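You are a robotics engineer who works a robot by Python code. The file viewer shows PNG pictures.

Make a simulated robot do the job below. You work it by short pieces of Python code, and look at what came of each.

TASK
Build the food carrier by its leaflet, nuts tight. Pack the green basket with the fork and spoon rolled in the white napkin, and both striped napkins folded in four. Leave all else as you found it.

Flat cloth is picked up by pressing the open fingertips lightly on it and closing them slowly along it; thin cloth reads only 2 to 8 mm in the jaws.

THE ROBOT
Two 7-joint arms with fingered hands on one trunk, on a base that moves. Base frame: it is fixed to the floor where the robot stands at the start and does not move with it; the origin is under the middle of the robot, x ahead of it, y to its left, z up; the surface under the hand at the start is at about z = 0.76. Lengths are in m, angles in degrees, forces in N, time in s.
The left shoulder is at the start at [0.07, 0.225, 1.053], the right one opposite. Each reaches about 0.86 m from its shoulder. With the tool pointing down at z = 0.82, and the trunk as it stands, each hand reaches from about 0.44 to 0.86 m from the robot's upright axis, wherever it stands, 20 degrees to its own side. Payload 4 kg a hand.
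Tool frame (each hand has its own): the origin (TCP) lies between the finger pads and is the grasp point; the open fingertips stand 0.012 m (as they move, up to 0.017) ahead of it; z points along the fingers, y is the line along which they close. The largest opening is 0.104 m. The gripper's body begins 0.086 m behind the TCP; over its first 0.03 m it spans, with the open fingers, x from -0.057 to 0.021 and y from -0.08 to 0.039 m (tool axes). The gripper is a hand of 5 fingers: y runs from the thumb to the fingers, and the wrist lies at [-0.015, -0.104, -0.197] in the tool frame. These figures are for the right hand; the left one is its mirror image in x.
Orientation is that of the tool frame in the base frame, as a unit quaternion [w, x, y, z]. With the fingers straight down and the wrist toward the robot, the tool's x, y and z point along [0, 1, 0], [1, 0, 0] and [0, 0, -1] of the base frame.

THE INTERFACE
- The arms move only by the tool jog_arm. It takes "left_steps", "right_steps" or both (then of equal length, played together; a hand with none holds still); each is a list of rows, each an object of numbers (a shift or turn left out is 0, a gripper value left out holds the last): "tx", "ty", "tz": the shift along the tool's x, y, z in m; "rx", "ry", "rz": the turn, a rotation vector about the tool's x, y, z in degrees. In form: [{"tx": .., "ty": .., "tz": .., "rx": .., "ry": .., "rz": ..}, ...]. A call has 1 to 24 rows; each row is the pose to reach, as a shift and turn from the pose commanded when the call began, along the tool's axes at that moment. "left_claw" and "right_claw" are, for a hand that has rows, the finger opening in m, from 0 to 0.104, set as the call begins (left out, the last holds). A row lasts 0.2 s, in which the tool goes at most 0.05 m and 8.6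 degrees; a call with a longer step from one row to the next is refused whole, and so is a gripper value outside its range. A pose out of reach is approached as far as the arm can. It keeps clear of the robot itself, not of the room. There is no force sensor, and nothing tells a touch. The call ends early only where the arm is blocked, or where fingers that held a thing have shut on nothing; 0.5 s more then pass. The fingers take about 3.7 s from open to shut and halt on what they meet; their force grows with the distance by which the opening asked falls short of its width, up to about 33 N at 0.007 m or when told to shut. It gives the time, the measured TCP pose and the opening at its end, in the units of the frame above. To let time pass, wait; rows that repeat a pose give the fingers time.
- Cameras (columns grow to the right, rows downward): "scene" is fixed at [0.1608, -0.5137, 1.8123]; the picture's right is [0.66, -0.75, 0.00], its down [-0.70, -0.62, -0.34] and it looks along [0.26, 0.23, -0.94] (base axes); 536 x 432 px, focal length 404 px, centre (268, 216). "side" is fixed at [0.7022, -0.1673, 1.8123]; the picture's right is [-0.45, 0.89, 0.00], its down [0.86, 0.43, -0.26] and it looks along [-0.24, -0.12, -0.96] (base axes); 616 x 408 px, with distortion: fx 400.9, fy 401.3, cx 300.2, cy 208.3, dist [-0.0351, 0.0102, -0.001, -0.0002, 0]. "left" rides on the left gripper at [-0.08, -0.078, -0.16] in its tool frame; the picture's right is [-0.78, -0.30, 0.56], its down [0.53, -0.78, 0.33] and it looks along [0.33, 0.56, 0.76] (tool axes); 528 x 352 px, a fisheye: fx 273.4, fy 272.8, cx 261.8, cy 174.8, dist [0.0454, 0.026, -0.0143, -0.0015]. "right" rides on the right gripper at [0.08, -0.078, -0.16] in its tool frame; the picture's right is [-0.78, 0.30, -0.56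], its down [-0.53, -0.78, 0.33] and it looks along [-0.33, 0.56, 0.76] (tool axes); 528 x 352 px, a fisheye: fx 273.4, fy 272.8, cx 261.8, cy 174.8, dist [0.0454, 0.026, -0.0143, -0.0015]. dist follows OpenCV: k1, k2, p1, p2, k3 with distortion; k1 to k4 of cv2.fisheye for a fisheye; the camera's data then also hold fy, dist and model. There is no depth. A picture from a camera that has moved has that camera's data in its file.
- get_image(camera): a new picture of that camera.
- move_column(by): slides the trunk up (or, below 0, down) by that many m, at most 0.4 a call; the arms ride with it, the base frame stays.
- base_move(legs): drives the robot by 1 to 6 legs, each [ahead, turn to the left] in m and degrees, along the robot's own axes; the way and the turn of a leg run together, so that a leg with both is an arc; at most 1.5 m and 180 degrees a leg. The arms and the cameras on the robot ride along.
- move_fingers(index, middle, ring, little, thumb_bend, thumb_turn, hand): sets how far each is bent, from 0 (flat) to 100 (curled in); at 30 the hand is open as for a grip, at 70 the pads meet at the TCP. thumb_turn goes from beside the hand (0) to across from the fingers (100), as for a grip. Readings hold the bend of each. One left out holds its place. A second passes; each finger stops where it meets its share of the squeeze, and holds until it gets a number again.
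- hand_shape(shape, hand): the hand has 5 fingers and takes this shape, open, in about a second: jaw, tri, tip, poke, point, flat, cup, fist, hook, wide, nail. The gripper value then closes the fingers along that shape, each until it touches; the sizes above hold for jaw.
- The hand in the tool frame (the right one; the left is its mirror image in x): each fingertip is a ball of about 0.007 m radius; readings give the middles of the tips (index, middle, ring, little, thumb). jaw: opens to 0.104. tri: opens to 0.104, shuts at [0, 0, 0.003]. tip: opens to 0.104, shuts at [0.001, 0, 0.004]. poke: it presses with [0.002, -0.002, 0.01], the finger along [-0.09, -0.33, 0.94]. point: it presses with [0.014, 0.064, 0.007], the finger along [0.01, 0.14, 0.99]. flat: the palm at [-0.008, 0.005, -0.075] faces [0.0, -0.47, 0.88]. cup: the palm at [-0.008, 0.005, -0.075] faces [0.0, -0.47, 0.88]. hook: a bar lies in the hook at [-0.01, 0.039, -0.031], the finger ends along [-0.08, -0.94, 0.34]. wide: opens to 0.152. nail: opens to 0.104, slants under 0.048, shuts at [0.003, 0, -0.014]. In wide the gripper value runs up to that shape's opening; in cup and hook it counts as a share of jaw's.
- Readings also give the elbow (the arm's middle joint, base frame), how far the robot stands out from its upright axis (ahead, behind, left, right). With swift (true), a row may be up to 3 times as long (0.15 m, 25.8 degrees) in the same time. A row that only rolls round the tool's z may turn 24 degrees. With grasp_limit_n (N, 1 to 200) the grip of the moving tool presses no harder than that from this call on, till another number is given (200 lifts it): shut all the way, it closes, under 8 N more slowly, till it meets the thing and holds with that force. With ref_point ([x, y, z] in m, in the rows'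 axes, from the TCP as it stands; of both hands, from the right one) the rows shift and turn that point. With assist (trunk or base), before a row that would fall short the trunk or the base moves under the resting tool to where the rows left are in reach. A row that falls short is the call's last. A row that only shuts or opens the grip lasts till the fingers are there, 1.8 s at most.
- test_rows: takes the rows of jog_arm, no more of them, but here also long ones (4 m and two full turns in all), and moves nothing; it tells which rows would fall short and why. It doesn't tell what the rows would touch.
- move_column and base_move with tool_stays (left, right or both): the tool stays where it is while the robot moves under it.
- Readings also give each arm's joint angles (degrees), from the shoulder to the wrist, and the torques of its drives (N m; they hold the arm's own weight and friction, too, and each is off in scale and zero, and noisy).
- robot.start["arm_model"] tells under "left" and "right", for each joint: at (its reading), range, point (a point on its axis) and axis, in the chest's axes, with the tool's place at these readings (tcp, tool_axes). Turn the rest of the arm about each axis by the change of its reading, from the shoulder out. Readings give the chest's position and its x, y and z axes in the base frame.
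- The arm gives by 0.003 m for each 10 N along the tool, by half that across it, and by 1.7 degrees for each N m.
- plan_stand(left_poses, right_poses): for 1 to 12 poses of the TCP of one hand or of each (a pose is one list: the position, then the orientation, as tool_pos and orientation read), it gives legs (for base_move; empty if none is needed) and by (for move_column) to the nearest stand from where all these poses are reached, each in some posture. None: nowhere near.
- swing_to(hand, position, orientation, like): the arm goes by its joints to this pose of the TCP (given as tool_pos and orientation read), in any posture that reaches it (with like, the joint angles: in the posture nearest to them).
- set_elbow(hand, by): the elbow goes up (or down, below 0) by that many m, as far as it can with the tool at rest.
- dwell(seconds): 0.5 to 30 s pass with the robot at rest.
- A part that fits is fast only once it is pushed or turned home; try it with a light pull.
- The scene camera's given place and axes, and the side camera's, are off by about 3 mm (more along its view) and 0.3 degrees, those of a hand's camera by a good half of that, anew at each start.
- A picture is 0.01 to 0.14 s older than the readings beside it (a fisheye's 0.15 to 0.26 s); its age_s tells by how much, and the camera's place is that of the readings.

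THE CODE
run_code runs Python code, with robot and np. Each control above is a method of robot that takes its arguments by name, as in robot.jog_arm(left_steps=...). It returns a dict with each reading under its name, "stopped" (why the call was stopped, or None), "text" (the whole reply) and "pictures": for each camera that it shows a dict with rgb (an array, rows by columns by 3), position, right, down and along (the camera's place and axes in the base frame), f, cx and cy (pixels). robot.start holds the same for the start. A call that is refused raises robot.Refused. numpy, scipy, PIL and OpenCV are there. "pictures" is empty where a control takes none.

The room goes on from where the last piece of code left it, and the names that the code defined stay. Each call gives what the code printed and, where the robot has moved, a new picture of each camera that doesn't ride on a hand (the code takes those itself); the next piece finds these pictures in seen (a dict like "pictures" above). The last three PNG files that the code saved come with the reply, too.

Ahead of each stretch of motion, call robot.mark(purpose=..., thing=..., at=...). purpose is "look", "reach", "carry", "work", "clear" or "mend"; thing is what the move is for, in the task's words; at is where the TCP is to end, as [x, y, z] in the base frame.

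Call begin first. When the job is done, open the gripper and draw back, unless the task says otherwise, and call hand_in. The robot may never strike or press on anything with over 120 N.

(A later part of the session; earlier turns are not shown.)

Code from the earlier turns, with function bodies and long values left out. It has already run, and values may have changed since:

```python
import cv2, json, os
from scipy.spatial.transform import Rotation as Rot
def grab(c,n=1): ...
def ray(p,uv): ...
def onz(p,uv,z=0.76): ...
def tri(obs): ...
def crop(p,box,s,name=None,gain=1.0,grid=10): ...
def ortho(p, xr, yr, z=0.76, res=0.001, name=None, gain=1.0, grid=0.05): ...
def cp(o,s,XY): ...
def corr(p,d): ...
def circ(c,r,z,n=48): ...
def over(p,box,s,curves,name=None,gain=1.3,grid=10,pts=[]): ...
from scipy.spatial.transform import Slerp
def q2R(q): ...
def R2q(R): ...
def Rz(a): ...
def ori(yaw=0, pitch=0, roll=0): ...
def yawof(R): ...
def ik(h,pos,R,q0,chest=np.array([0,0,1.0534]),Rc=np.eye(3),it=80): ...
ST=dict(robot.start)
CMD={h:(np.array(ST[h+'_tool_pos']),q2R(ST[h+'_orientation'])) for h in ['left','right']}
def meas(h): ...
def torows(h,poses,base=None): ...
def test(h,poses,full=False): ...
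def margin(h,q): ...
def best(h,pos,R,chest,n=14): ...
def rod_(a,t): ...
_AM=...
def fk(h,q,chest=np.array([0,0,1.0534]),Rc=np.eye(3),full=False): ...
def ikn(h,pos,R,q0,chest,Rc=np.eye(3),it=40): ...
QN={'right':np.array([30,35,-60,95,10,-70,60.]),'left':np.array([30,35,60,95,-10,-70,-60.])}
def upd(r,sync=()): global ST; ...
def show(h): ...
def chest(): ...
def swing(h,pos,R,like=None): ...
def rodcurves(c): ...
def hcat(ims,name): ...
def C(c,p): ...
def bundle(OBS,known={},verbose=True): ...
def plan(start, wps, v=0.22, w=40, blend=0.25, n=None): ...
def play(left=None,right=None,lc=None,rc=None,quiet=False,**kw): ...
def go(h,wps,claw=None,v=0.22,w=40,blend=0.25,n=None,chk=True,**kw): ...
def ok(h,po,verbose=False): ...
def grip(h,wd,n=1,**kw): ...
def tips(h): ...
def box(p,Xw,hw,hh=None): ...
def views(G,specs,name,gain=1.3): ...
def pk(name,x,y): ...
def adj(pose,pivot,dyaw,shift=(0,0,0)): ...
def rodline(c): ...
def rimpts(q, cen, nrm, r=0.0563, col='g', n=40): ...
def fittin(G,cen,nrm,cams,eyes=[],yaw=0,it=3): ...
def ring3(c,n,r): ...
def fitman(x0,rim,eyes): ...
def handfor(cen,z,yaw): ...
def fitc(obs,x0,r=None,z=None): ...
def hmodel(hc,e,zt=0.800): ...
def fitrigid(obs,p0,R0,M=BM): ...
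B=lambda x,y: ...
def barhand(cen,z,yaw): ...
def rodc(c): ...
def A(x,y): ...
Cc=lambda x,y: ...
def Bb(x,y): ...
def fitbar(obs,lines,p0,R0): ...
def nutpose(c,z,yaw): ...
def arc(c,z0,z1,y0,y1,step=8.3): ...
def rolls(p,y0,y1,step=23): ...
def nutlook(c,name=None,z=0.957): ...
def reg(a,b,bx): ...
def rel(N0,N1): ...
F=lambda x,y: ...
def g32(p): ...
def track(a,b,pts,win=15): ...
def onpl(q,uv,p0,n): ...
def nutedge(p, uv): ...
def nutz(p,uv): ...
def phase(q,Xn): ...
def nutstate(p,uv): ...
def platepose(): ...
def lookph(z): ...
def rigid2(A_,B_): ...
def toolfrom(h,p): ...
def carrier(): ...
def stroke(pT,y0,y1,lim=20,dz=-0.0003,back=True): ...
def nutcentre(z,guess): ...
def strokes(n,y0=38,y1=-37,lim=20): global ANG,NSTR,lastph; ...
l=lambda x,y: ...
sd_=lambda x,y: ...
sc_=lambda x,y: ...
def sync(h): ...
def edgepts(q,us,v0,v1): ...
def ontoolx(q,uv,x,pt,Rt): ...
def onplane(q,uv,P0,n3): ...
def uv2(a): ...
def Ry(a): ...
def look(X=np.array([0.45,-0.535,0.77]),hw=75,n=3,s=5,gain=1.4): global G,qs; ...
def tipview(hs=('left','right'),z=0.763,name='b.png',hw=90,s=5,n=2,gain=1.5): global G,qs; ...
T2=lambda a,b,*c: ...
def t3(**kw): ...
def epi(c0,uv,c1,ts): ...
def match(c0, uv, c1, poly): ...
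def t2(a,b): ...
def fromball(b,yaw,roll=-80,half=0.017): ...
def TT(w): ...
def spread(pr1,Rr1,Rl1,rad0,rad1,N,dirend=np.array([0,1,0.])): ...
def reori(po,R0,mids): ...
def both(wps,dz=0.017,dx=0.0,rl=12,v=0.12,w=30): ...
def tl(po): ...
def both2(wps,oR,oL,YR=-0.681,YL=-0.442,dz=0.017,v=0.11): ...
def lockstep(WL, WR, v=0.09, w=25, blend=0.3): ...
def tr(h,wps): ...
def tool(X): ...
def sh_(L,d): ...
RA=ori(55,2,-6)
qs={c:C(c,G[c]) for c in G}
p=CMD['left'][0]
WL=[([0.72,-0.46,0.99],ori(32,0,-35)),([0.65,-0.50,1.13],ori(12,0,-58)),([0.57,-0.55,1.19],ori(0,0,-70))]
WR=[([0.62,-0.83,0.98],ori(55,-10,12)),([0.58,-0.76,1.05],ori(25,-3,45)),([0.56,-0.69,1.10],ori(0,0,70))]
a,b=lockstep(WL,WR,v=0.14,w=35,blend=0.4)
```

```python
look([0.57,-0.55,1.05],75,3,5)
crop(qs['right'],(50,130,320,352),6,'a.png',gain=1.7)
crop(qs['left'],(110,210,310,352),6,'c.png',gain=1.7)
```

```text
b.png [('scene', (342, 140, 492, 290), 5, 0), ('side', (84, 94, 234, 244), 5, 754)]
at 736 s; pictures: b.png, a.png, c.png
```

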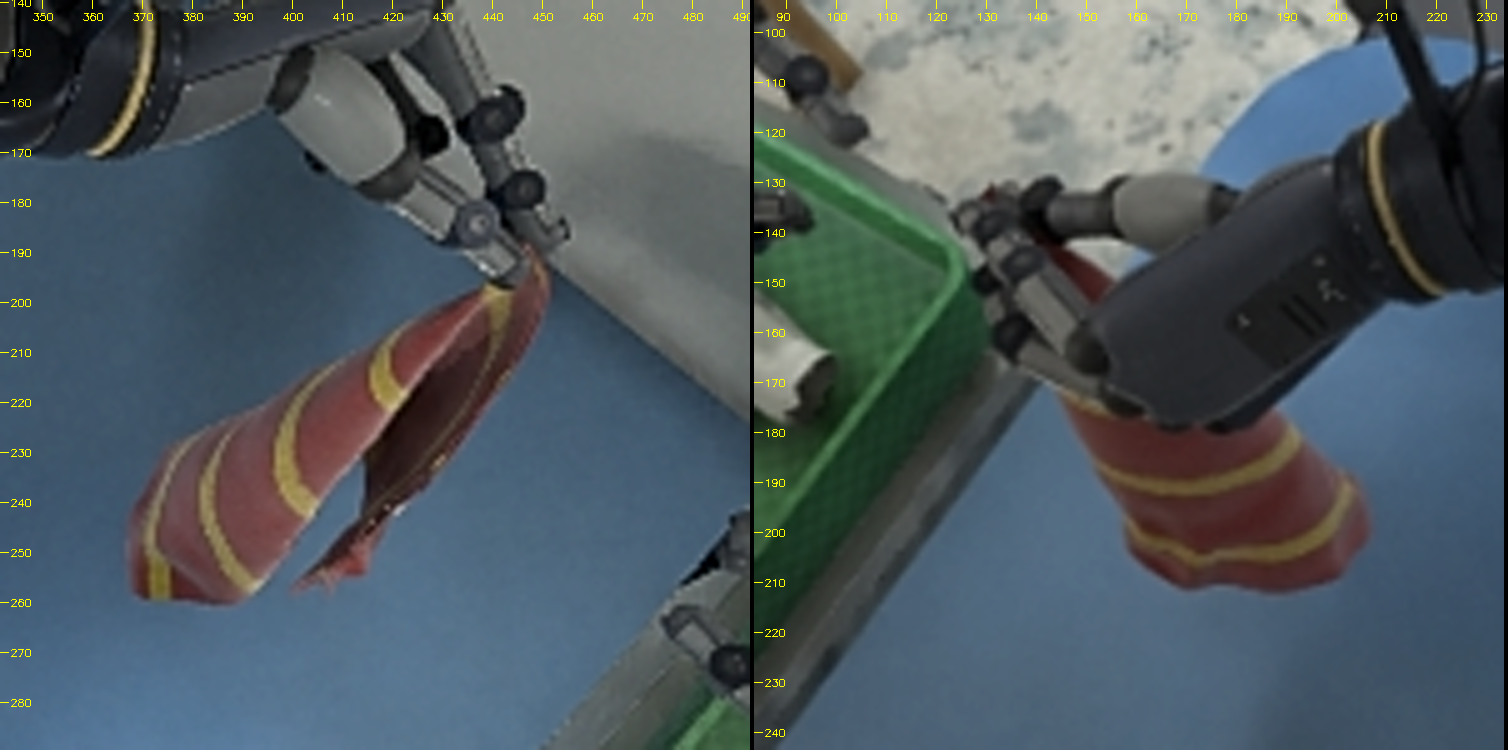

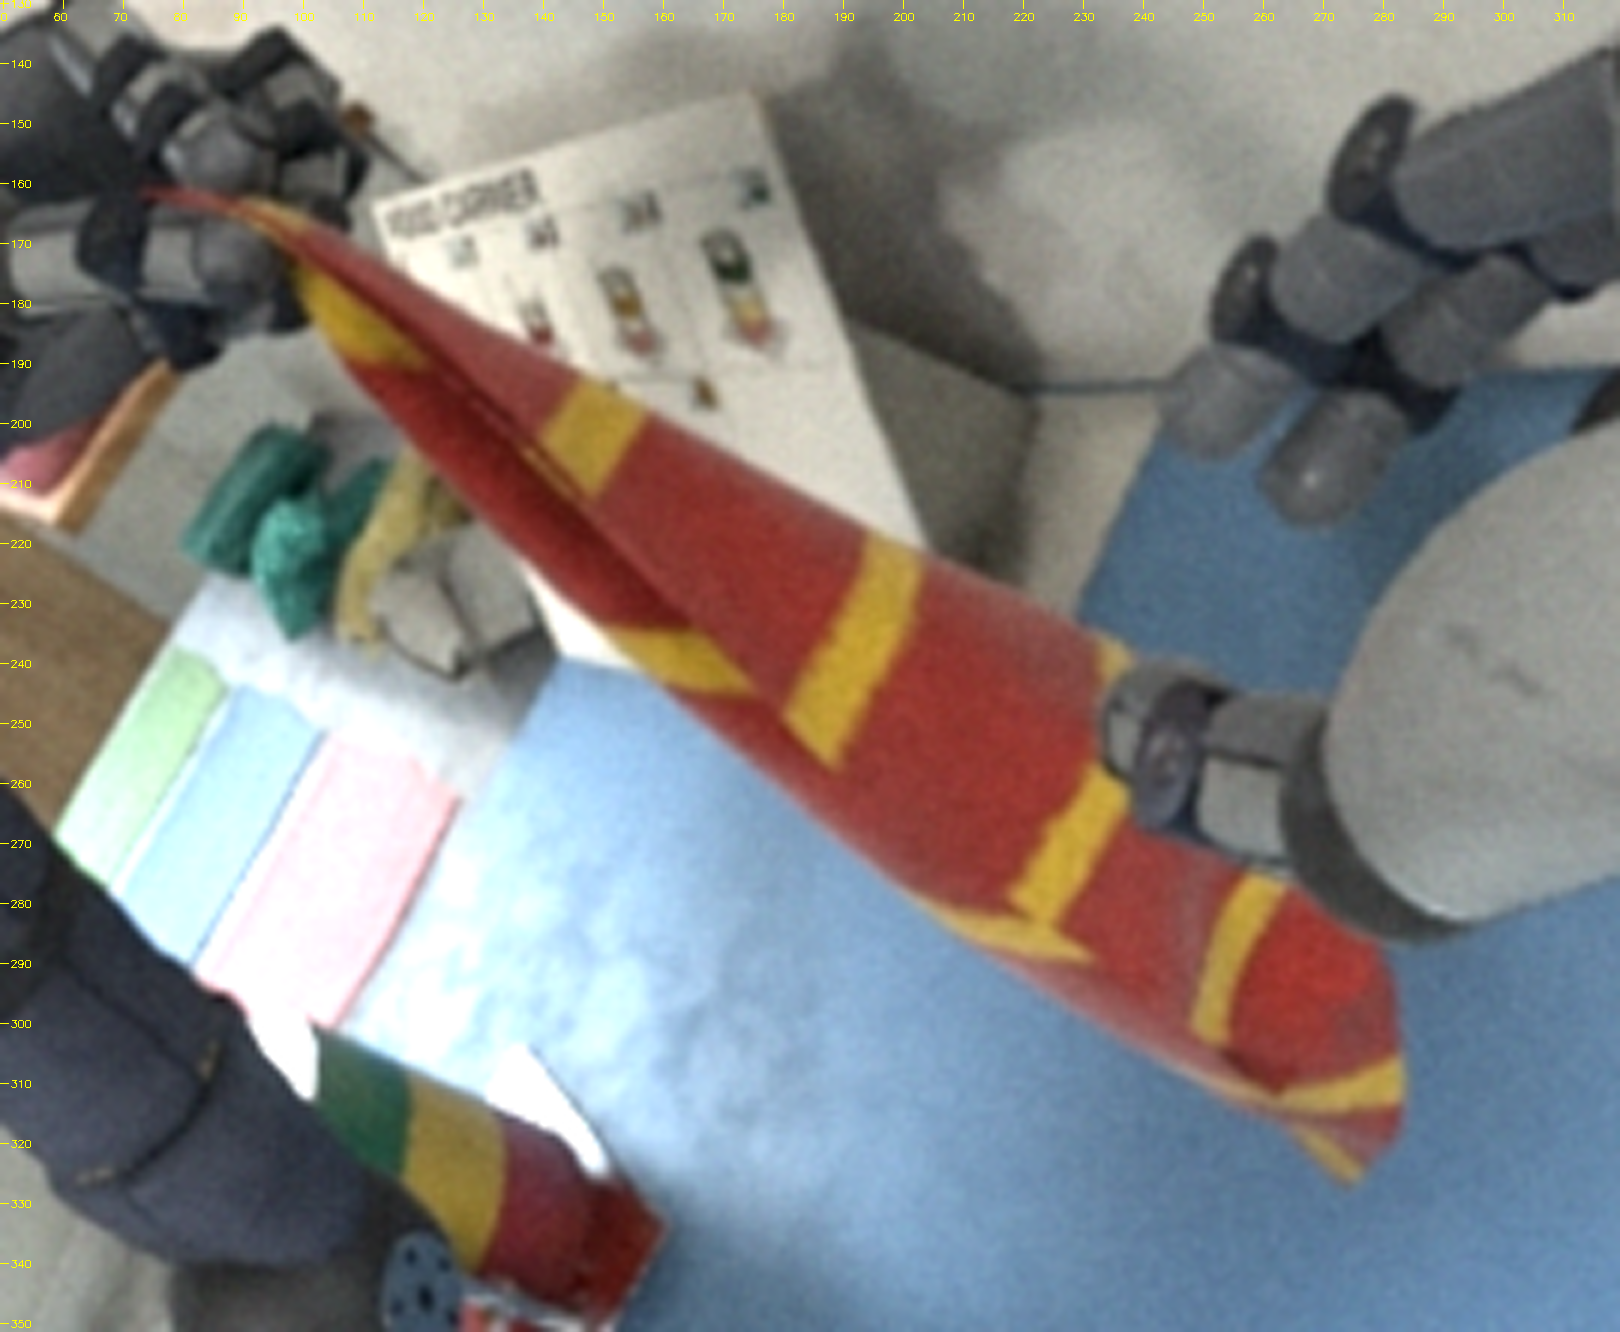

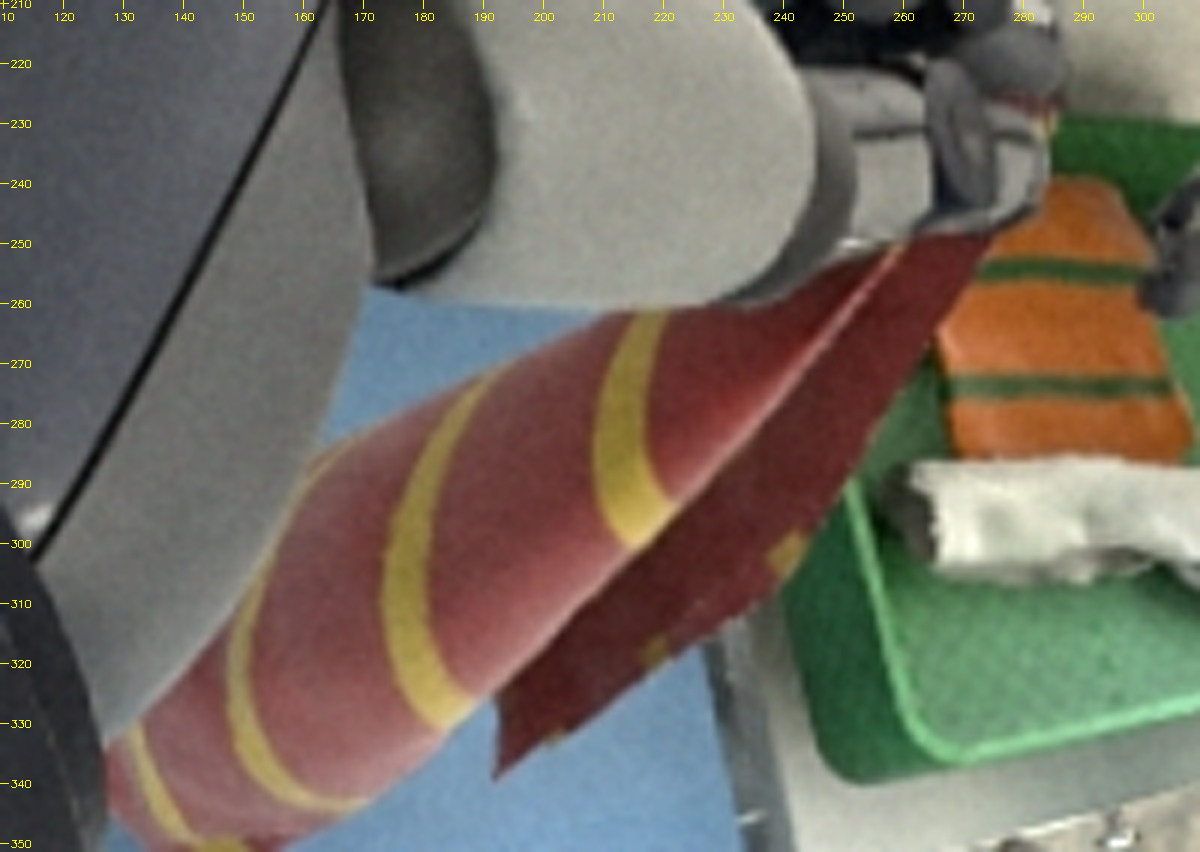

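```python
print('s3',t3(right=(184,253),left=(240,302)))
print('s4',t3(right=(221,281.5),left=(218,318)))
print('s5',t3(right=(250.5,303),left=(202,332.5)))
print('D',t3(right=(263,311),left=(191.5,339)),t3(right=(263,311),left=(191.5,339),scene=(400,258)))
print('near roll s2',t3(right=(165,240),left=(218,297),scene=(420,219)))
print('near roll s3',t3(right=(220,286),left=(186,328),scene=(403,241)))
print('near roll s4',t3(right=(265,313),left=(168,344),scene=(391,256)))
crop(qs['scene'],(360,180,460,270),12,'a.png',gain=1.9)
```

```text
s3 ([0.542, -0.587, 1.072], [0.29, 0.27])
s4 ([0.538, -0.589, 1.012], [0.81, 0.75])
s5 ([0.531, -0.59, 0.953], [0.2, 0.18])
D ([0.529, -0.587, 0.918], [0.48, 0.44]) ([0.529, -0.587, 0.917], [0.56, 0.6, 0.38])
near roll s2 ([0.55, -0.558, 1.082], [0.96, 1.22, 0.33])
near roll s3 ([0.538, -0.561, 0.982], [1.11, 2.2, 1.64])
near roll s4 ([0.532, -0.566, 0.881], [0.63, 2.74, 1.93])
at 736 s; pictures: a.png
```

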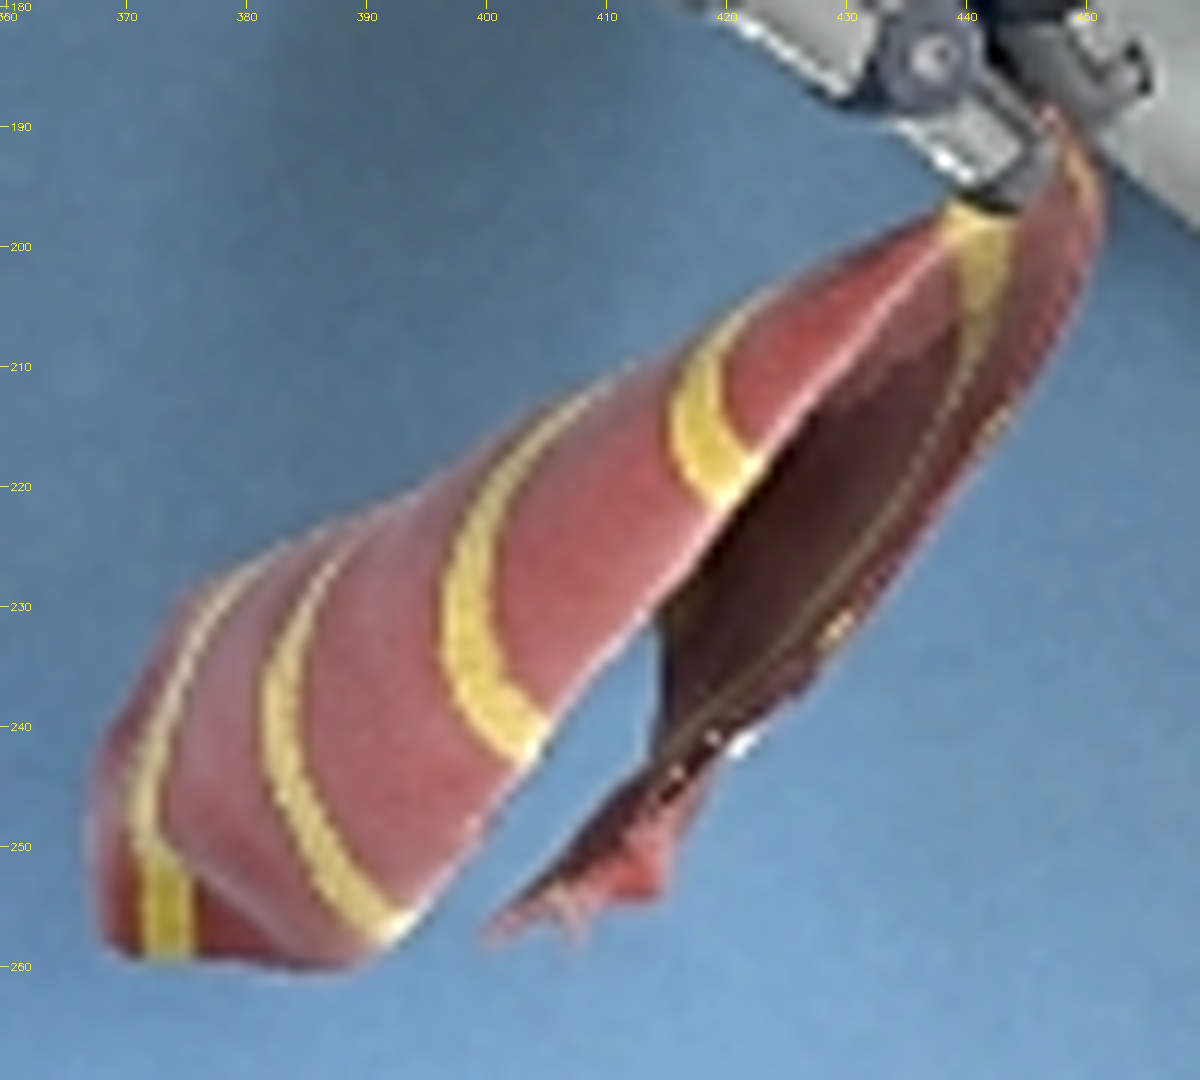

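```python
WL=[([0.595,-0.55,1.19],ori(25,0,-70)),([0.62,-0.55,1.19],ori(50,0,-70))]
WR=[([0.555,-0.685,1.02],ori(-25,0,73)),([0.57,-0.655,0.95],ori(-50,0,75))]
print(tr('left',WL)); print(tr('right',WR+[([0.625,-0.60,0.94],ori(-50,0,75))]))
q=np.array(ST['left_joint angles'],float)
q1,e=ikn('left',*WL[-1],q,*chest()); print(np.round(q1),np.round(fk('left',q1,*chest(),full=True)[2][3],3))
a,b=lockstep(WL,WR,v=0.08,w=20,blend=0.6)
if ok('left',a) and ok('right',b):
    robot.mark(purpose='reach',thing='red striped napkin',at=[0.62,-0.605,0.94])
    play(left=a,right=b,rc=0.018)
    print(ST['left_elbow'],ST['right_elbow'])
    look([0.62,-0.55,1.0],75,1,5)
```

```text
every row is in reach
right hand would fall short: row 1, 2, 3 (row 1: joint 3, 5 at its end (1 is at the shoulder); short by 0.027 m and 9.0 degrees; another posture of the arm reaches the last pose; with assist the robot looks for a place from which 
[ 91.  48. -53. 120.  40. -91. 135.] [ 0.356 -0.253  1.073]
right hand would fall short: row 7, 8, 9, 10, 11, 12, 13, 14, 15, 16 (row 7: joint 3, 5 at its end (1 is at the shoulder); short by 0.012 m and 5.0 degrees; another posture of the arm reaches the last pose; with assist the robot looks for a place from which the rows are in reach)
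at 736 s; pictures: scene, side
```

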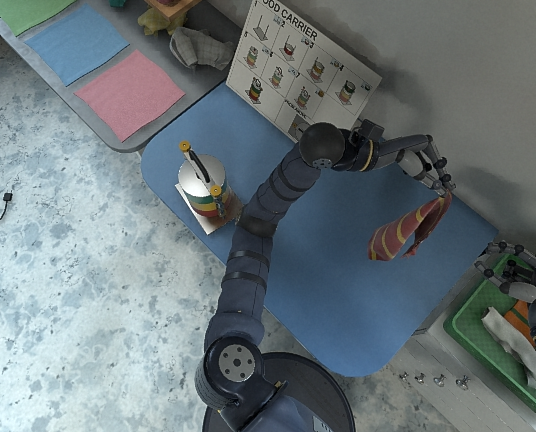

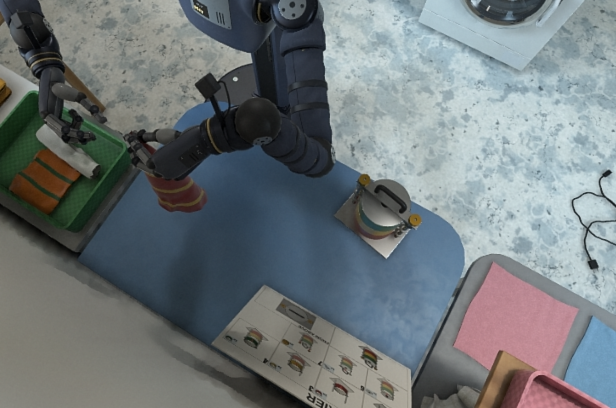

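```python
qr=np.array(ST['right_joint angles'],float)
def track(h,q,wps,st=None,n=8):
    st=st or fk(h,q,*chest()); out=[]
    for w_ in wps:
        sl=Slerp([0,1],Rot.from_matrix([st[1],w_[1]])); emax=0
        for i in range(1,n+1):
            q,e=ikn(h,st[0]+(np.array(w_[0])-st[0])*i/n,sl(i/n).as_matrix(),q,*chest(),it=4); emax=max(emax,e)
        st=(np.array(w_[0],float),w_[1]); out.append((np.round(q).astype(int).tolist(),round(emax,4),np.round(fk(h,q,*chest(),full=True)[2][3],2).tolist()))
    return out
for yaw in (-50,-35,-20):
  for ro in (75,60):
    for q0 in (qr,QN['right'],[60,30,-60,100,-60,-30,100]):
        q1,e=ikn('right',[0.60,-0.62,0.94],ori(yaw,0,ro),q0,*chest())
        print(yaw,ro,np.round(q1),round(e,4),track('right',q1,[([0.55,-0.70,1.03],ori(-10,0,40)),([0.48,-0.72,1.065],ori(0,4,5))])[-1])
```

```text
-50 75 [ 32.  -7. -50. 107. 147.  76. -57.] 0.0 ([67, -23, -17, 114, 162, 115, -169], np.float64(0.1894), [0.36, -0.81, 0.95])
-50 75 [ 36.  -5. -53. 107. -31. -78. 127.] 0.0 ([122, 25, -87, 112, 83, -86, 87], np.float64(0.0), [0.32, -1.06, 1.22])
-50 75 [ 36.  -5. -53. 107. -31. -78. 127.] 0.0 ([122, 25, -87, 112, 83, -86, 87], np.float64(0.0), [0.32, -1.06, 1.22])
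-50 60 [ 130.   -7. -134.  126.  164.   73.   33.] 0.3717 ([123, 25, -88, 112, 84, -84, 87], np.float64(0.0532), [0.32, -1.06, 1.23])
-50 60 [ 47.  -5. -55. 105. -17. -95. 120.] 0.0 ([122, 25, -87, 112, 83, -86, 87], np.float64(0.0), [0.32, -1.06, 1.22])
-50 60 [ 47.  -5. -55. 105. -17. -95. 120.] 0.0 ([122, 25, -87, 112, 83, -86, 87], np.float64(0.0), [0.32, -1.06, 1.22])
-35 75 [ 38.   5. -51. 111. 164.  66. -59.] 0.025 ([67, -23, -17, 114, 162, 115, -169], np.float64(0.1894), [0.36, -0.81, 0.95])
-35 75 [ 39.   5. -52. 111. -12. -66. 122.] 0.0 ([122, 25, -87, 112, 83, -86, 87], np.float64(0.0), [0.32, -1.06, 1.22])
-35 75 [ 39.   5. -52. 111. -12. -66. 122.] 0.0 ([122, 25, -87, 112, 83, -86, 87], np.float64(0.0), [0.32, -1.06, 1.22])
-35 60 [ 128.   -1. -135.  119.  164.   60.   28.] 0.2625 ([123, 25, -88, 112, 84, -84, 87], np.float64(0.0531), [0.32, -1.06, 1.23])
-35 60 [ 54.   7. -58. 109.   3. -82. 121.] 0.0 ([122, 25, -87, 112, 83, -86, 87], np.float64(0.0), [0.32, -1.06, 1.22])
-35 60 [ 54.   7. -58. 109.   3. -82. 121.] 0.0 ([122, 25, -87, 112, 83, -86, 87], np.float64(0.0), [0.32, -1.06, 1.22])
-20 75 [  97.   22. -113.  110.  164.   49.    9.] 0.0758 ([123, 25, -88, 112, 84, -84, 87], np.float64(0.0531), [0.32, -1.06, 1.23])
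-20 75 [ 44.  14. -51. 109.  10. -52. 115.] 0.0 ([122, 25, -87, 112, 83, -86, 87], np.float64(0.0), [0.32, -1.06, 1.22])
-20 75 [ 44.  14. -51. 109.  10. -52. 115.] 0.0 ([122, 25, -87, 112, 83, -86, 87], np.float64(0.0), [0.32, -1.06, 1.22])
-20 60 [ 136.   -7. -147.  110.  164.   39.   53.] 0.111 ([123, 25, -88, 112, 84, -84, 87], np.float64(0.0525), [0.32, -1.06, 1.23])
-20 60 [ 59.  16. -60. 108.  20. -66. 114.] 0.0 ([122, 25, -87, 112, 83, -86, 87], np.float64(0.0), [0.32, -1.06, 1.22])
-20 60 [ 59.  16. -60. 108.  20. -65. 114.] 0.0 ([122, 25, -87, 112, 83, -86, 87], np.float64(0.0), [0.32, -1.06, 1.22])
at 736 s; pictures: none, as the robot has not moved
```

```python
PR0=np.array([0.57,-0.66,0.955]); RR0=ori(-45,0,72)
q1,e=ikn('right',PR0,RR0,QN['right'],*chest()); print(np.round(q1),e)
for t in np.linspace(0,1,11):
    p,Rt,pts,_=fk('right',qr+(q1-qr)*t,*chest(),full=True)
    print(round(t,1),np.round(p,3),'cam',np.round(p+Rt@[0.08,-0.078,-0.16],3),'elbow',np.round(pts[3],3),'z',np.round(Rt[:,2],2))
print(ST['right_elbow'])
for mid in ([([0.56,-0.69,1.0],ori(0,0,72))],[([0.56,-0.69,1.08],ori(-10,0,45)),([0.56,-0.68,1.0],ori(-30,0,55))],[([0.56,-0.69,1.08],ori(0,20,60)),([0.56,-0.68,1.0],ori(-25,15,65))]):
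    print(tr('right',mid+[(PR0,RR0)]))
```

```text
[ 36.   3. -50. 120. -20. -83. 119.] 4.710277376051325e-16
0.0 [ 0.561 -0.69   1.1  ] cam [ 0.484 -0.813  1.23 ] elbow [ 0.262 -1.1    1.253] z [-0.    0.94 -0.35]
0.1 [ 0.517 -0.643  1.028] cam [ 0.469 -0.755  1.18 ] elbow [ 0.3   -1.087  1.221] z [-0.2   0.85 -0.48]
0.2 [ 0.475 -0.609  0.972] cam [ 0.444 -0.707  1.138] elbow [ 0.333 -1.073  1.182] z [-0.32  0.75 -0.58]
0.3 [ 0.443 -0.581  0.933] cam [ 0.416 -0.67   1.105] elbow [ 0.358 -1.058  1.136] z [-0.38  0.66 -0.65]
0.4 [ 0.425 -0.556  0.912] cam [ 0.39  -0.642  1.084] elbow [ 0.374 -1.043  1.086] z [-0.36  0.63 -0.69]
0.5 [ 0.421 -0.531  0.909] cam [ 0.37  -0.622  1.074] elbow [ 0.381 -1.026  1.033] z [-0.29  0.66 -0.7 ]
0.6 [ 0.432 -0.514  0.92 ] cam [ 0.361 -0.61   1.074] elbow [ 0.378 -1.009  0.98 ] z [-0.17  0.73 -0.66]
0.7 [ 0.458 -0.511  0.941] cam [ 0.364 -0.609  1.081] elbow [ 0.365 -0.992  0.927] z [-0.01  0.81 -0.58]
0.8 [ 0.496 -0.532  0.962] cam [ 0.378 -0.621  1.089] elbow [ 0.342 -0.974  0.878] z [ 0.2   0.86 -0.47]
0.9 [ 0.538 -0.582  0.97 ] cam [ 0.401 -0.65   1.091] elbow [ 0.311 -0.955  0.833] z [ 0.44  0.82 -0.37]
1.0 [ 0.57  -0.66   0.955] cam [ 0.425 -0.695  1.081] elbow [ 0.272 -0.937  0.795] z [ 0.67  0.67 -0.31]
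[0.261, -1.1, 1.253]
right hand would fall short: row 2, 3 (row 2: joint 3, 5 at its end (1 is at the shoulder); short by 0.006 m and 6.0 degrees; another posture of the arm reaches the last pose; with assist the robot looks for a place from which the
right hand would fall short: row 2 (row 2: joint 3 at its end (1 is at the shoulder); short by 0.079 m and 22.0 degrees; another posture of the arm reaches the last pose; with assist the robot looks for a place from which the rows
right hand would fall short: row 2, 3 (row 2: joint 3, 5 at its end (1 is at the shoulder); short by 0.041 m and 13.0 degrees; another posture of the arm reaches the last pose; with assist the robot looks for a place from which th
at 736 s; pictures: scene, side
```

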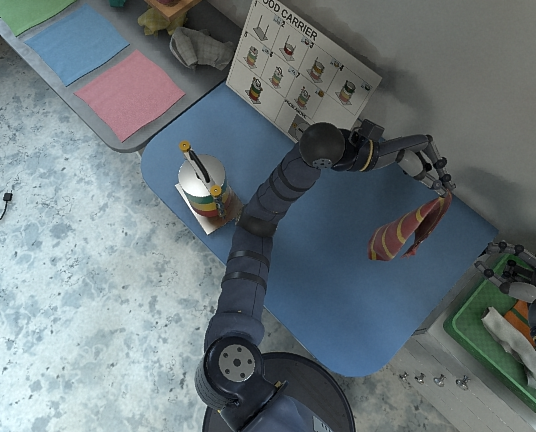

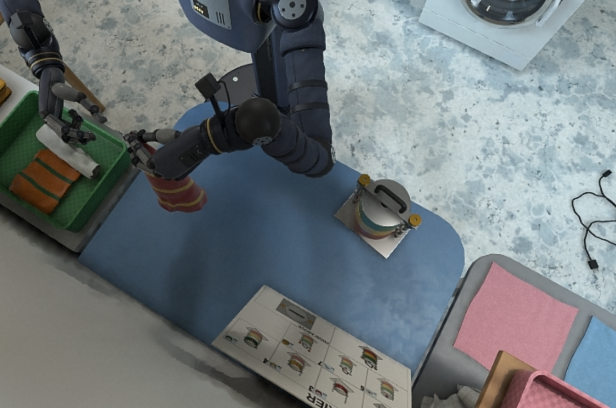

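```python
def selfm(h,q,dirz=-1,steps=60):
    p0,R0=fk(h,q,*chest()); q=np.array(q,float); out=[]; rg=_AM[h]['rg']
    for k in range(steps):
        p,Rt,pts,axs=fk(h,q,*chest(),True)
        J=np.concatenate([np.cross(axs,p-pts).T,0.3*axs.T]); n=np.linalg.svd(J)[2][-1]
        dz=sum(np.cross(axs[i],pts[3]-pts[i])[2]*n[i] for i in range(3)); n*=np.sign(dz)*dirz
        e=np.concatenate([p0-p,0.3*cv2.Rodrigues(R0@Rt.T)[0].ravel()])
        q=q+n*5+np.degrees(np.linalg.pinv(J)@e)
        if (q<rg[:,0]).any() or (q>rg[:,1]).any(): out.append(('lim',np.round(q),np.round(pts[3],2))); break
        if k%6==0: out.append((np.round(q),np.round(pts[3],2)))
    return out
for o in selfm('right',qr): print(o)
PR0=np.array([0.54,-0.72,0.98]); RR0=ori(-35,0,70)
q1,e=ikn('right',PR0,RR0,QN['right'],*chest()); print(np.round(q1),e)
for t in np.linspace(0,1,6):
    p,Rt,pts,_=fk('right',qr+(q1-qr)*t,*chest(),full=True)
    print(round(t,1),np.round(p,3),'cam',np.round(p+Rt@[0.08,-0.078,-0.16],3),'elbow',np.round(pts[3],3),'z',np.round(Rt[:,2],2))
```

```text
(array([ 136.,   33., -130.,  110.,  129.,    4.,   72.]), array([ 0.26, -1.1 ,  1.25]))
(array([ 134.,   34., -128.,  110.,  150.,    3.,   50.]), array([ 0.26, -1.11,  1.24]))
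('lim', array([ 133.,   35., -127.,  110.,  167.,    3.,   32.]), array([ 0.27, -1.11,  1.24]))
[ 42.  21. -45. 133.   5. -81. 119.] 3.6821932062951477e-16
0.0 [ 0.561 -0.69   1.1  ] cam [ 0.484 -0.813  1.23 ] elbow [ 0.262 -1.1    1.253] z [-0.    0.94 -0.35]
0.2 [ 0.468 -0.62   0.994] cam [ 0.443 -0.727  1.155] elbow [ 0.32  -1.091  1.183] z [-0.33  0.79 -0.52]
0.4 [ 0.412 -0.587  0.946] cam [ 0.393 -0.682  1.116] elbow [ 0.354 -1.08   1.097] z [-0.4   0.69 -0.61]
0.6 [ 0.417 -0.573  0.946] cam [ 0.368 -0.671  1.108] elbow [ 0.359 -1.069  1.004] z [-0.25  0.75 -0.62]
0.8 [ 0.473 -0.605  0.973] cam [ 0.377 -0.699  1.114] elbow [ 0.333 -1.056  0.912] z [ 0.08  0.86 -0.5 ]
1.0 [ 0.54 -0.72  0.98] cam [ 0.406 -0.776  1.11 ] elbow [ 0.278 -1.042  0.831] z [ 0.54  0.77 -0.34]
at 736 s; pictures: none, as the robot has not moved
```

```python
robot.mark(purpose='carry',thing='red striped napkin',at=[0.62,-0.55,1.19])
go('left',[([0.62,-0.55,1.19],ori(50,0,-70))],v=0.06,w=22,blend=0.6)
print(ST['left_elbow'])
PR0=np.array([0.55,-0.69,0.97]); RR0=ori(-42,0,70)
robot.mark(purpose='reach',thing='red striped napkin',at=PR0.tolist())
swing('right',PR0,RR0)
print(ST['right_elbow'])
look([0.62,-0.55,1.0],75,1,5)
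```

```text
left t=739.1 [ 0.6209 -0.5496  1.1892] yaw 50.1 z [ 0.722 -0.603 -0.34 ] err mm [ 0.9  0.4 -0.8] deg [ 0.  -0.2  0.1] w 0.0 q [74, 33, -28, 120, 26, -103, 116] stop None
[0.396, -0.322, 0.993]
like [ 38.   9. -48. 128. -10. -87. 117.] 4.1540741810552243e-16
right t=742.8 [ 0.5499 -0.6899  0.9708] yaw -42.0 z [ 0.629  0.7   -0.338] err mm [-0.1  0.1  0.8] deg [ 0.3 -0.1  0. ] w 0.0237 q [76, 26, -83, 128, 6, -88, 159] stop None
[0.354, -1.07, 0.984]
b.png [('scene', (347, 132, 497, 282), 5, 0), ('side', (79, 122, 229, 272), 5, 754)]
at 743 s; pictures: scene, side, a.png, b.png
```

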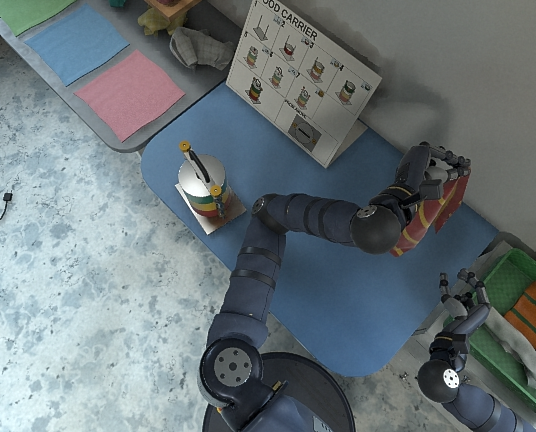

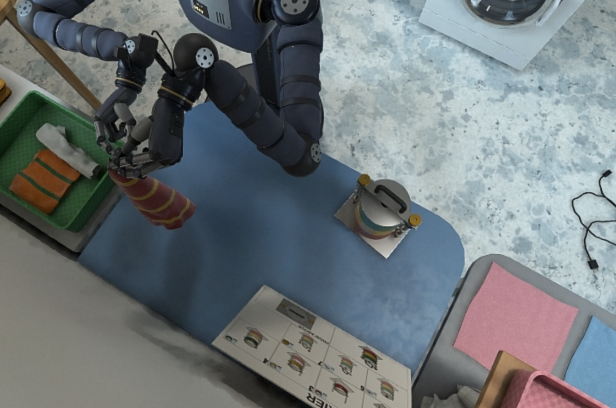

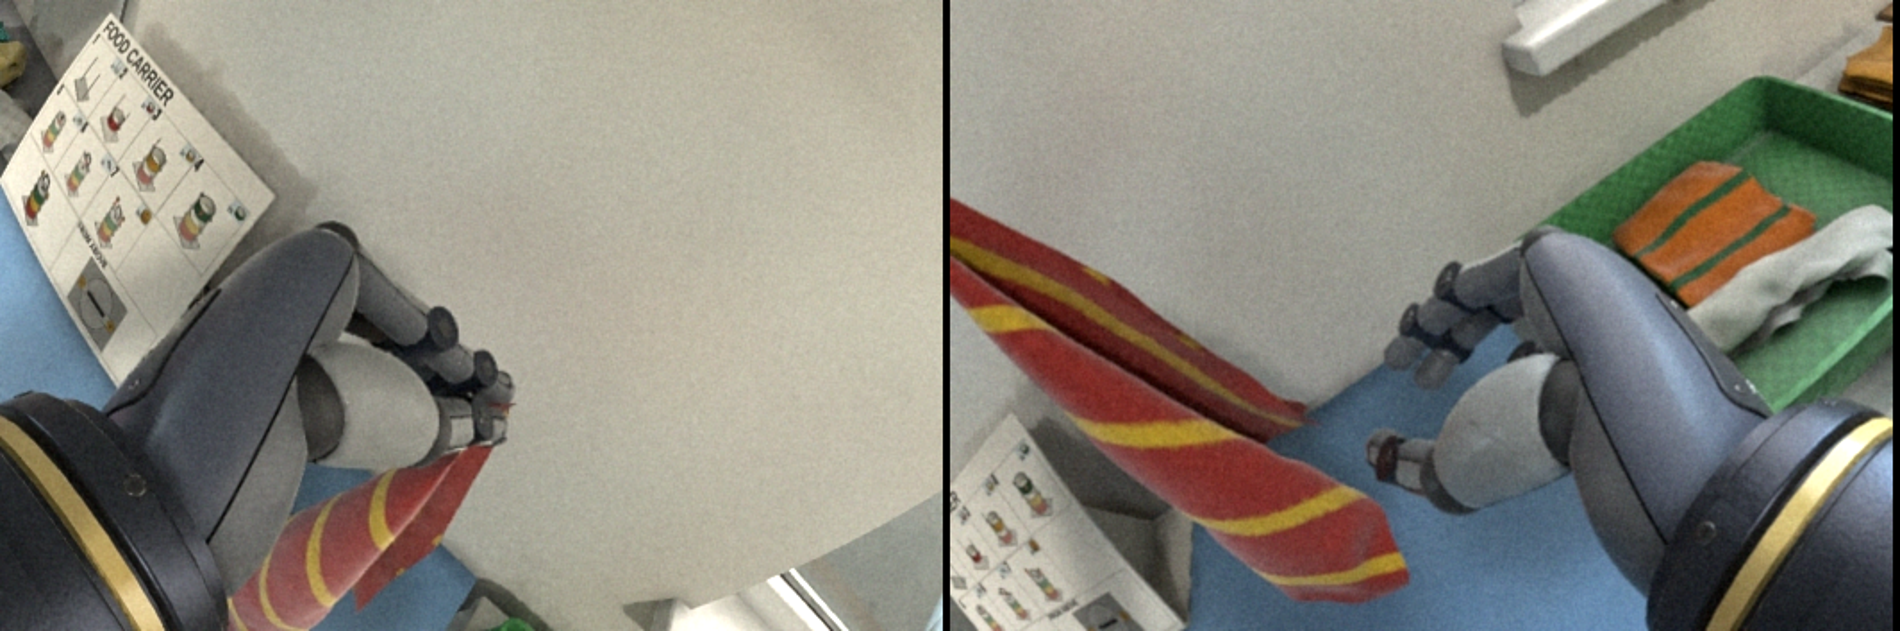

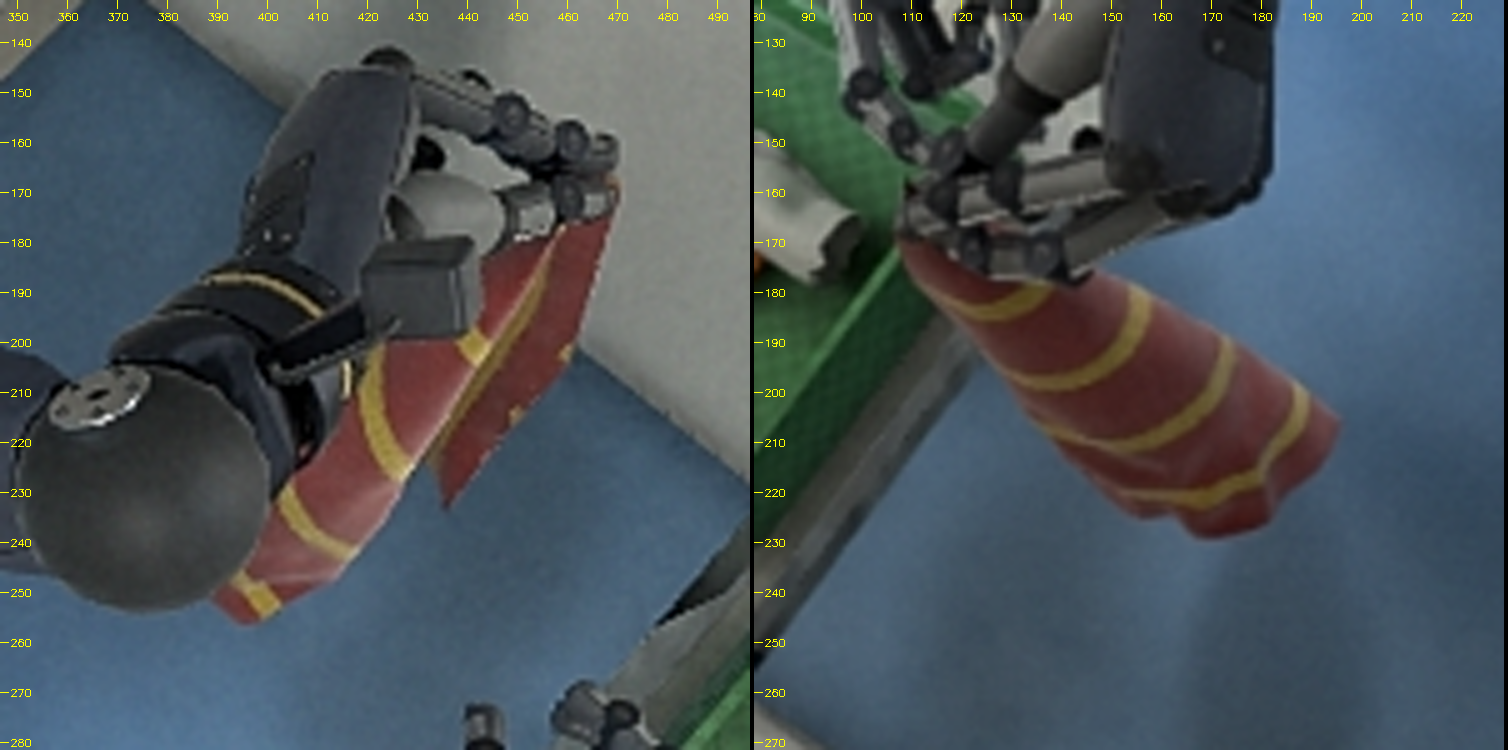

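```python
G={c:grab(c,4) for c in ['right','left','side','scene']}; qs={c:C(c,G[c]) for c in G}
crop(qs['right'],(0,100,270,345),6,'a.png',gain=2.2)
a=crop(qs['left'],(170,240,290,352),8,None,gain=2.2); b=crop(qs['scene'],(415,165,480,245),11,None,gain=2.2)
hcat([a,b],'b.png')
```

```text
at 743 s; pictures: a.png, b.png
```

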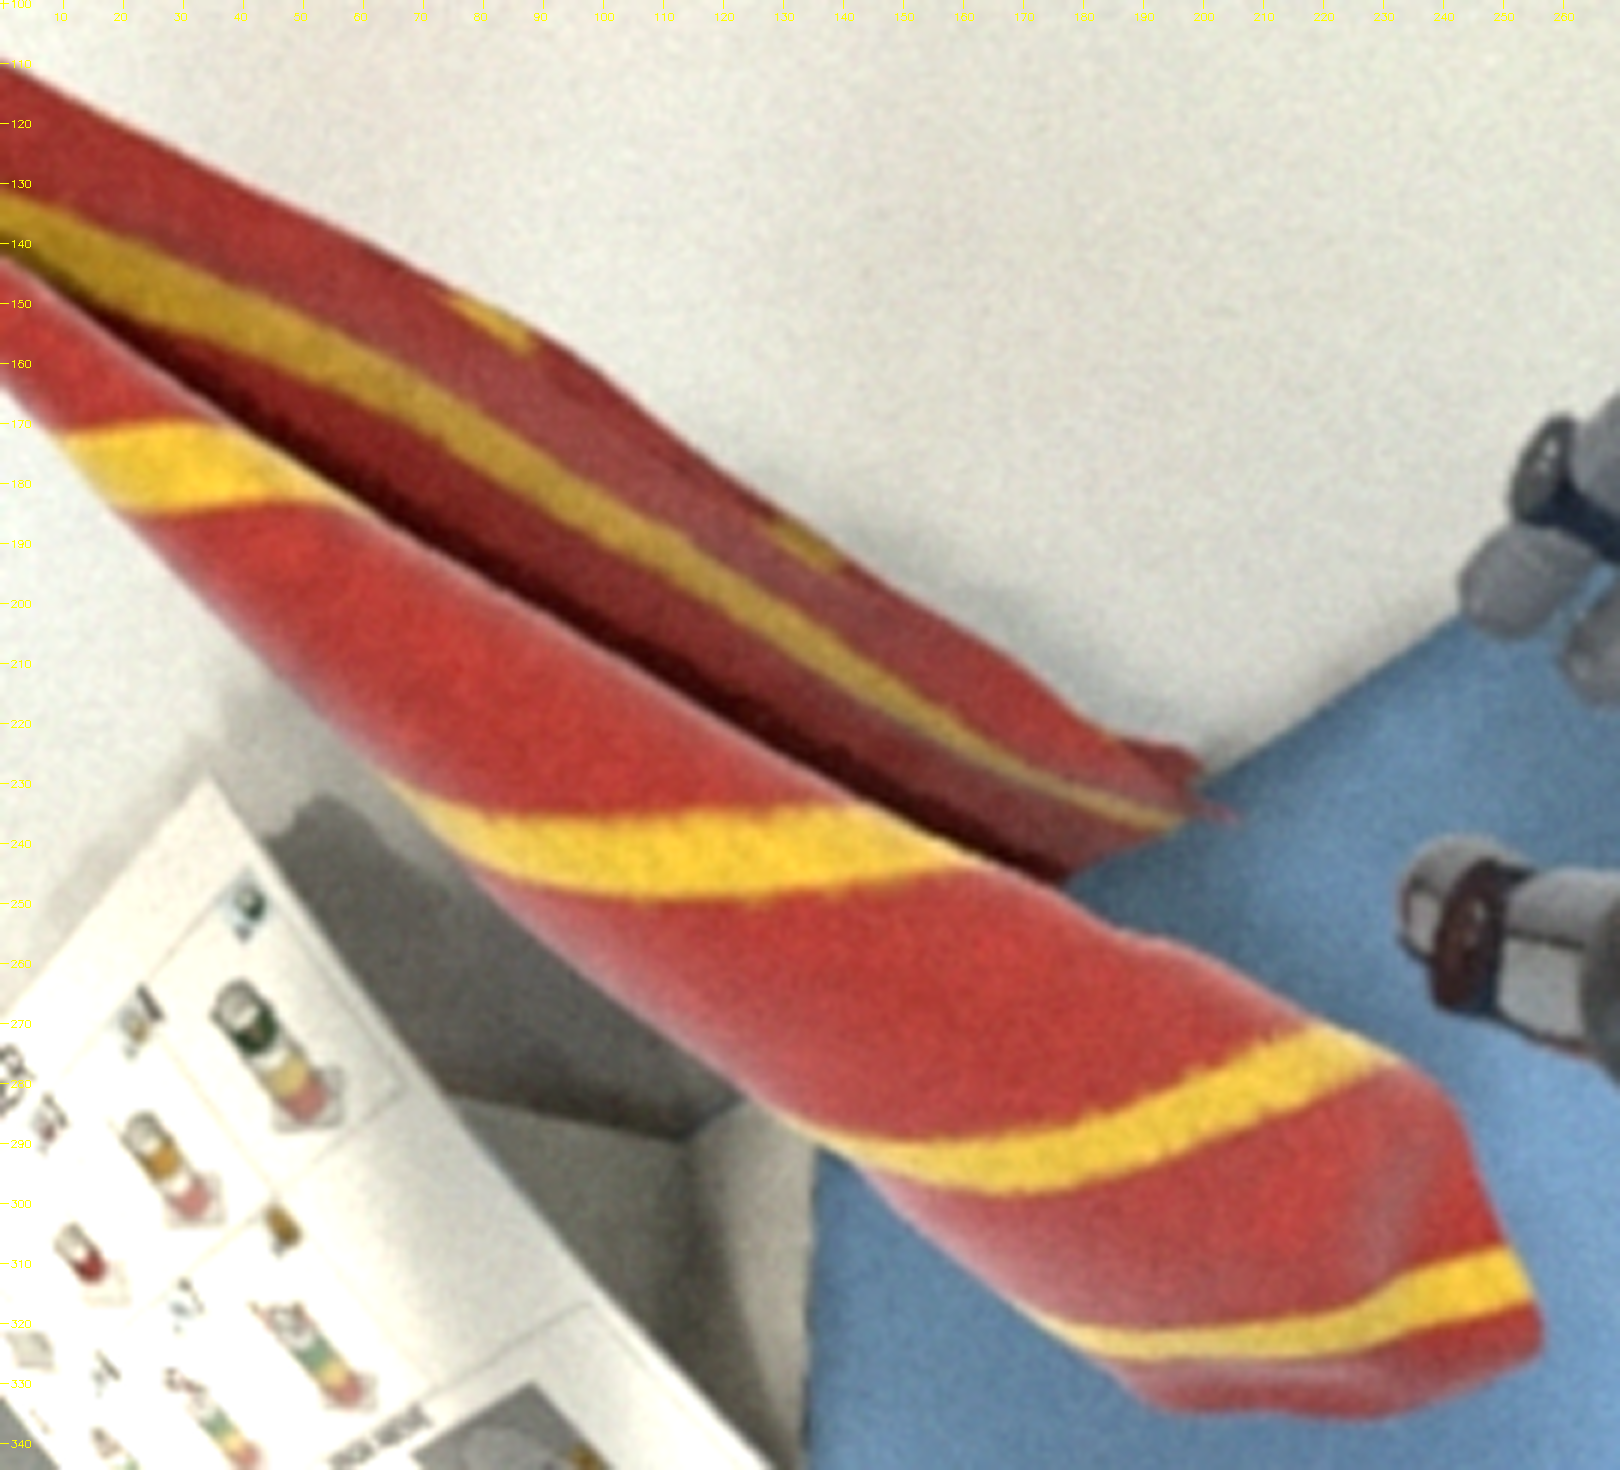

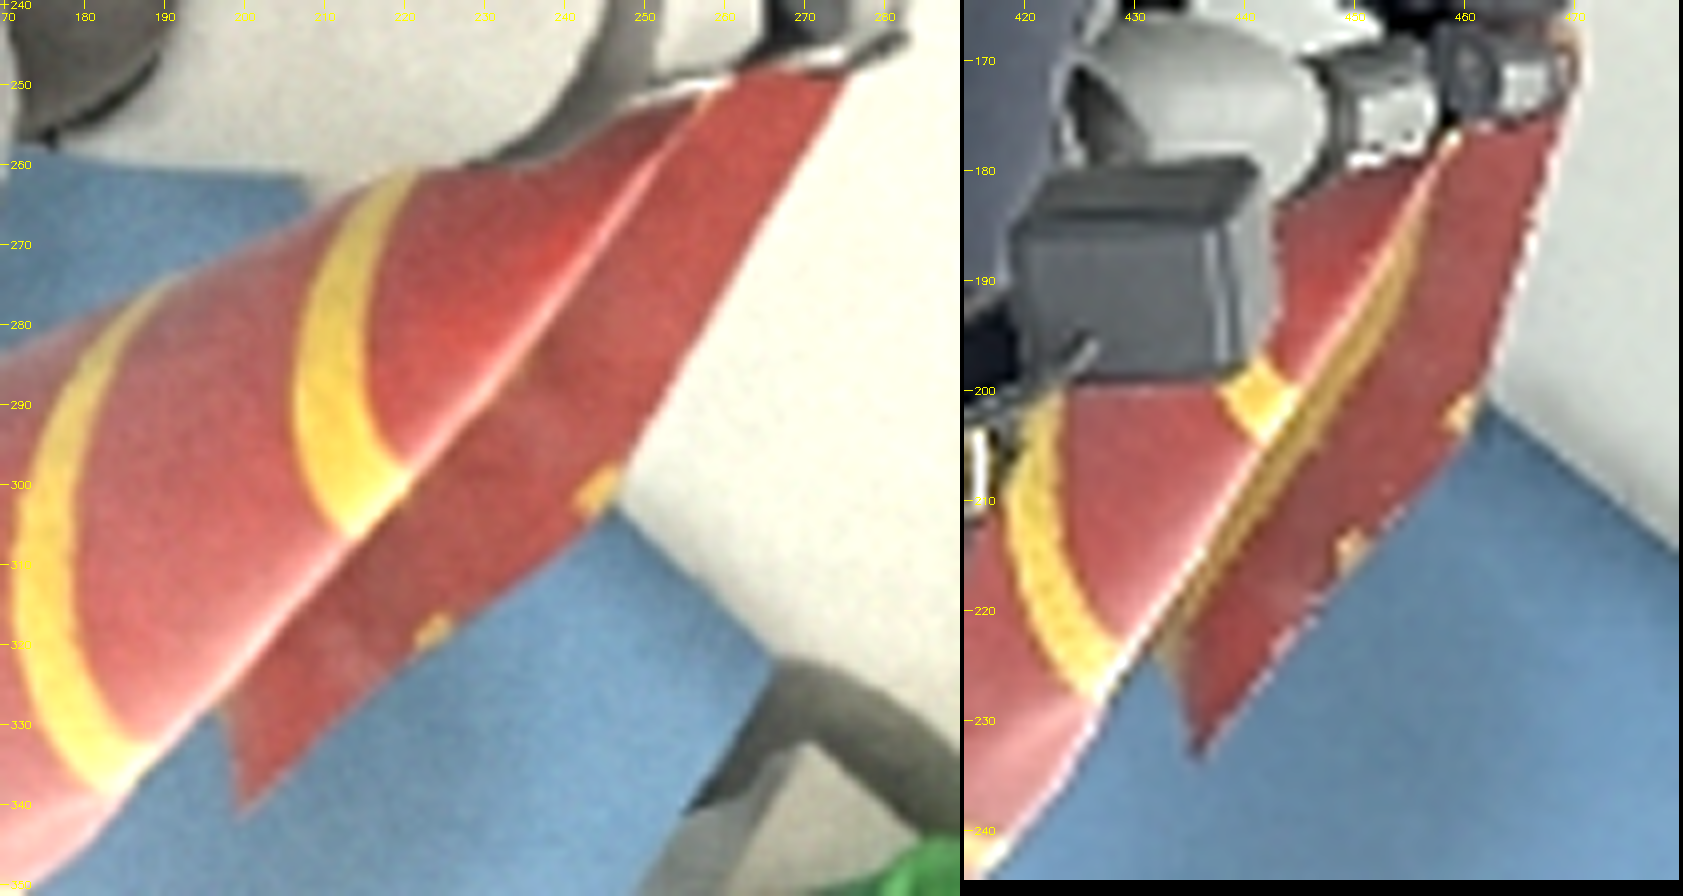

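```python
print('C',t3(right=(257,325),scene=(396,256.5)),t3(right=(257,325),scene=(396,256.5),side=(195.5,207)))
print('s5 BC',t3(right=(252.5,312),scene=(400.5,253)))
print('s4 BC',t3(right=(228,274),scene=(417,242)))
print('kink',t3(right=(243,285),scene=(413,247)))
print('B',t3(right=(207,236),scene=(435.5,234),left=(199.5,342)))
a=crop(qs['scene'],(375,215,445,270),13,None,gain=2.0); b=crop(qs['side'],(140,175,205,240),11,None,gain=2.0)
hcat([a,b],'b.png')
crop(qs['right'],(130,230,280,350),8,'a.png',gain=1.8)
```

```text
C ([0.571, -0.585, 0.808], [0.6, 0.31]) ([0.581, -0.567, 0.771], [6.9, 8.2, 9.75])
s5 BC ([0.585, -0.588, 0.815], [1.87, 0.97])
s4 BC ([0.612, -0.6, 0.869], [3.32, 1.72])
kink ([0.607, -0.602, 0.843], [2.69, 1.41])
B ([0.627, -0.618, 0.923], [3.28, 1.63, 1.48])
at 743 s; pictures: b.png, a.png
```

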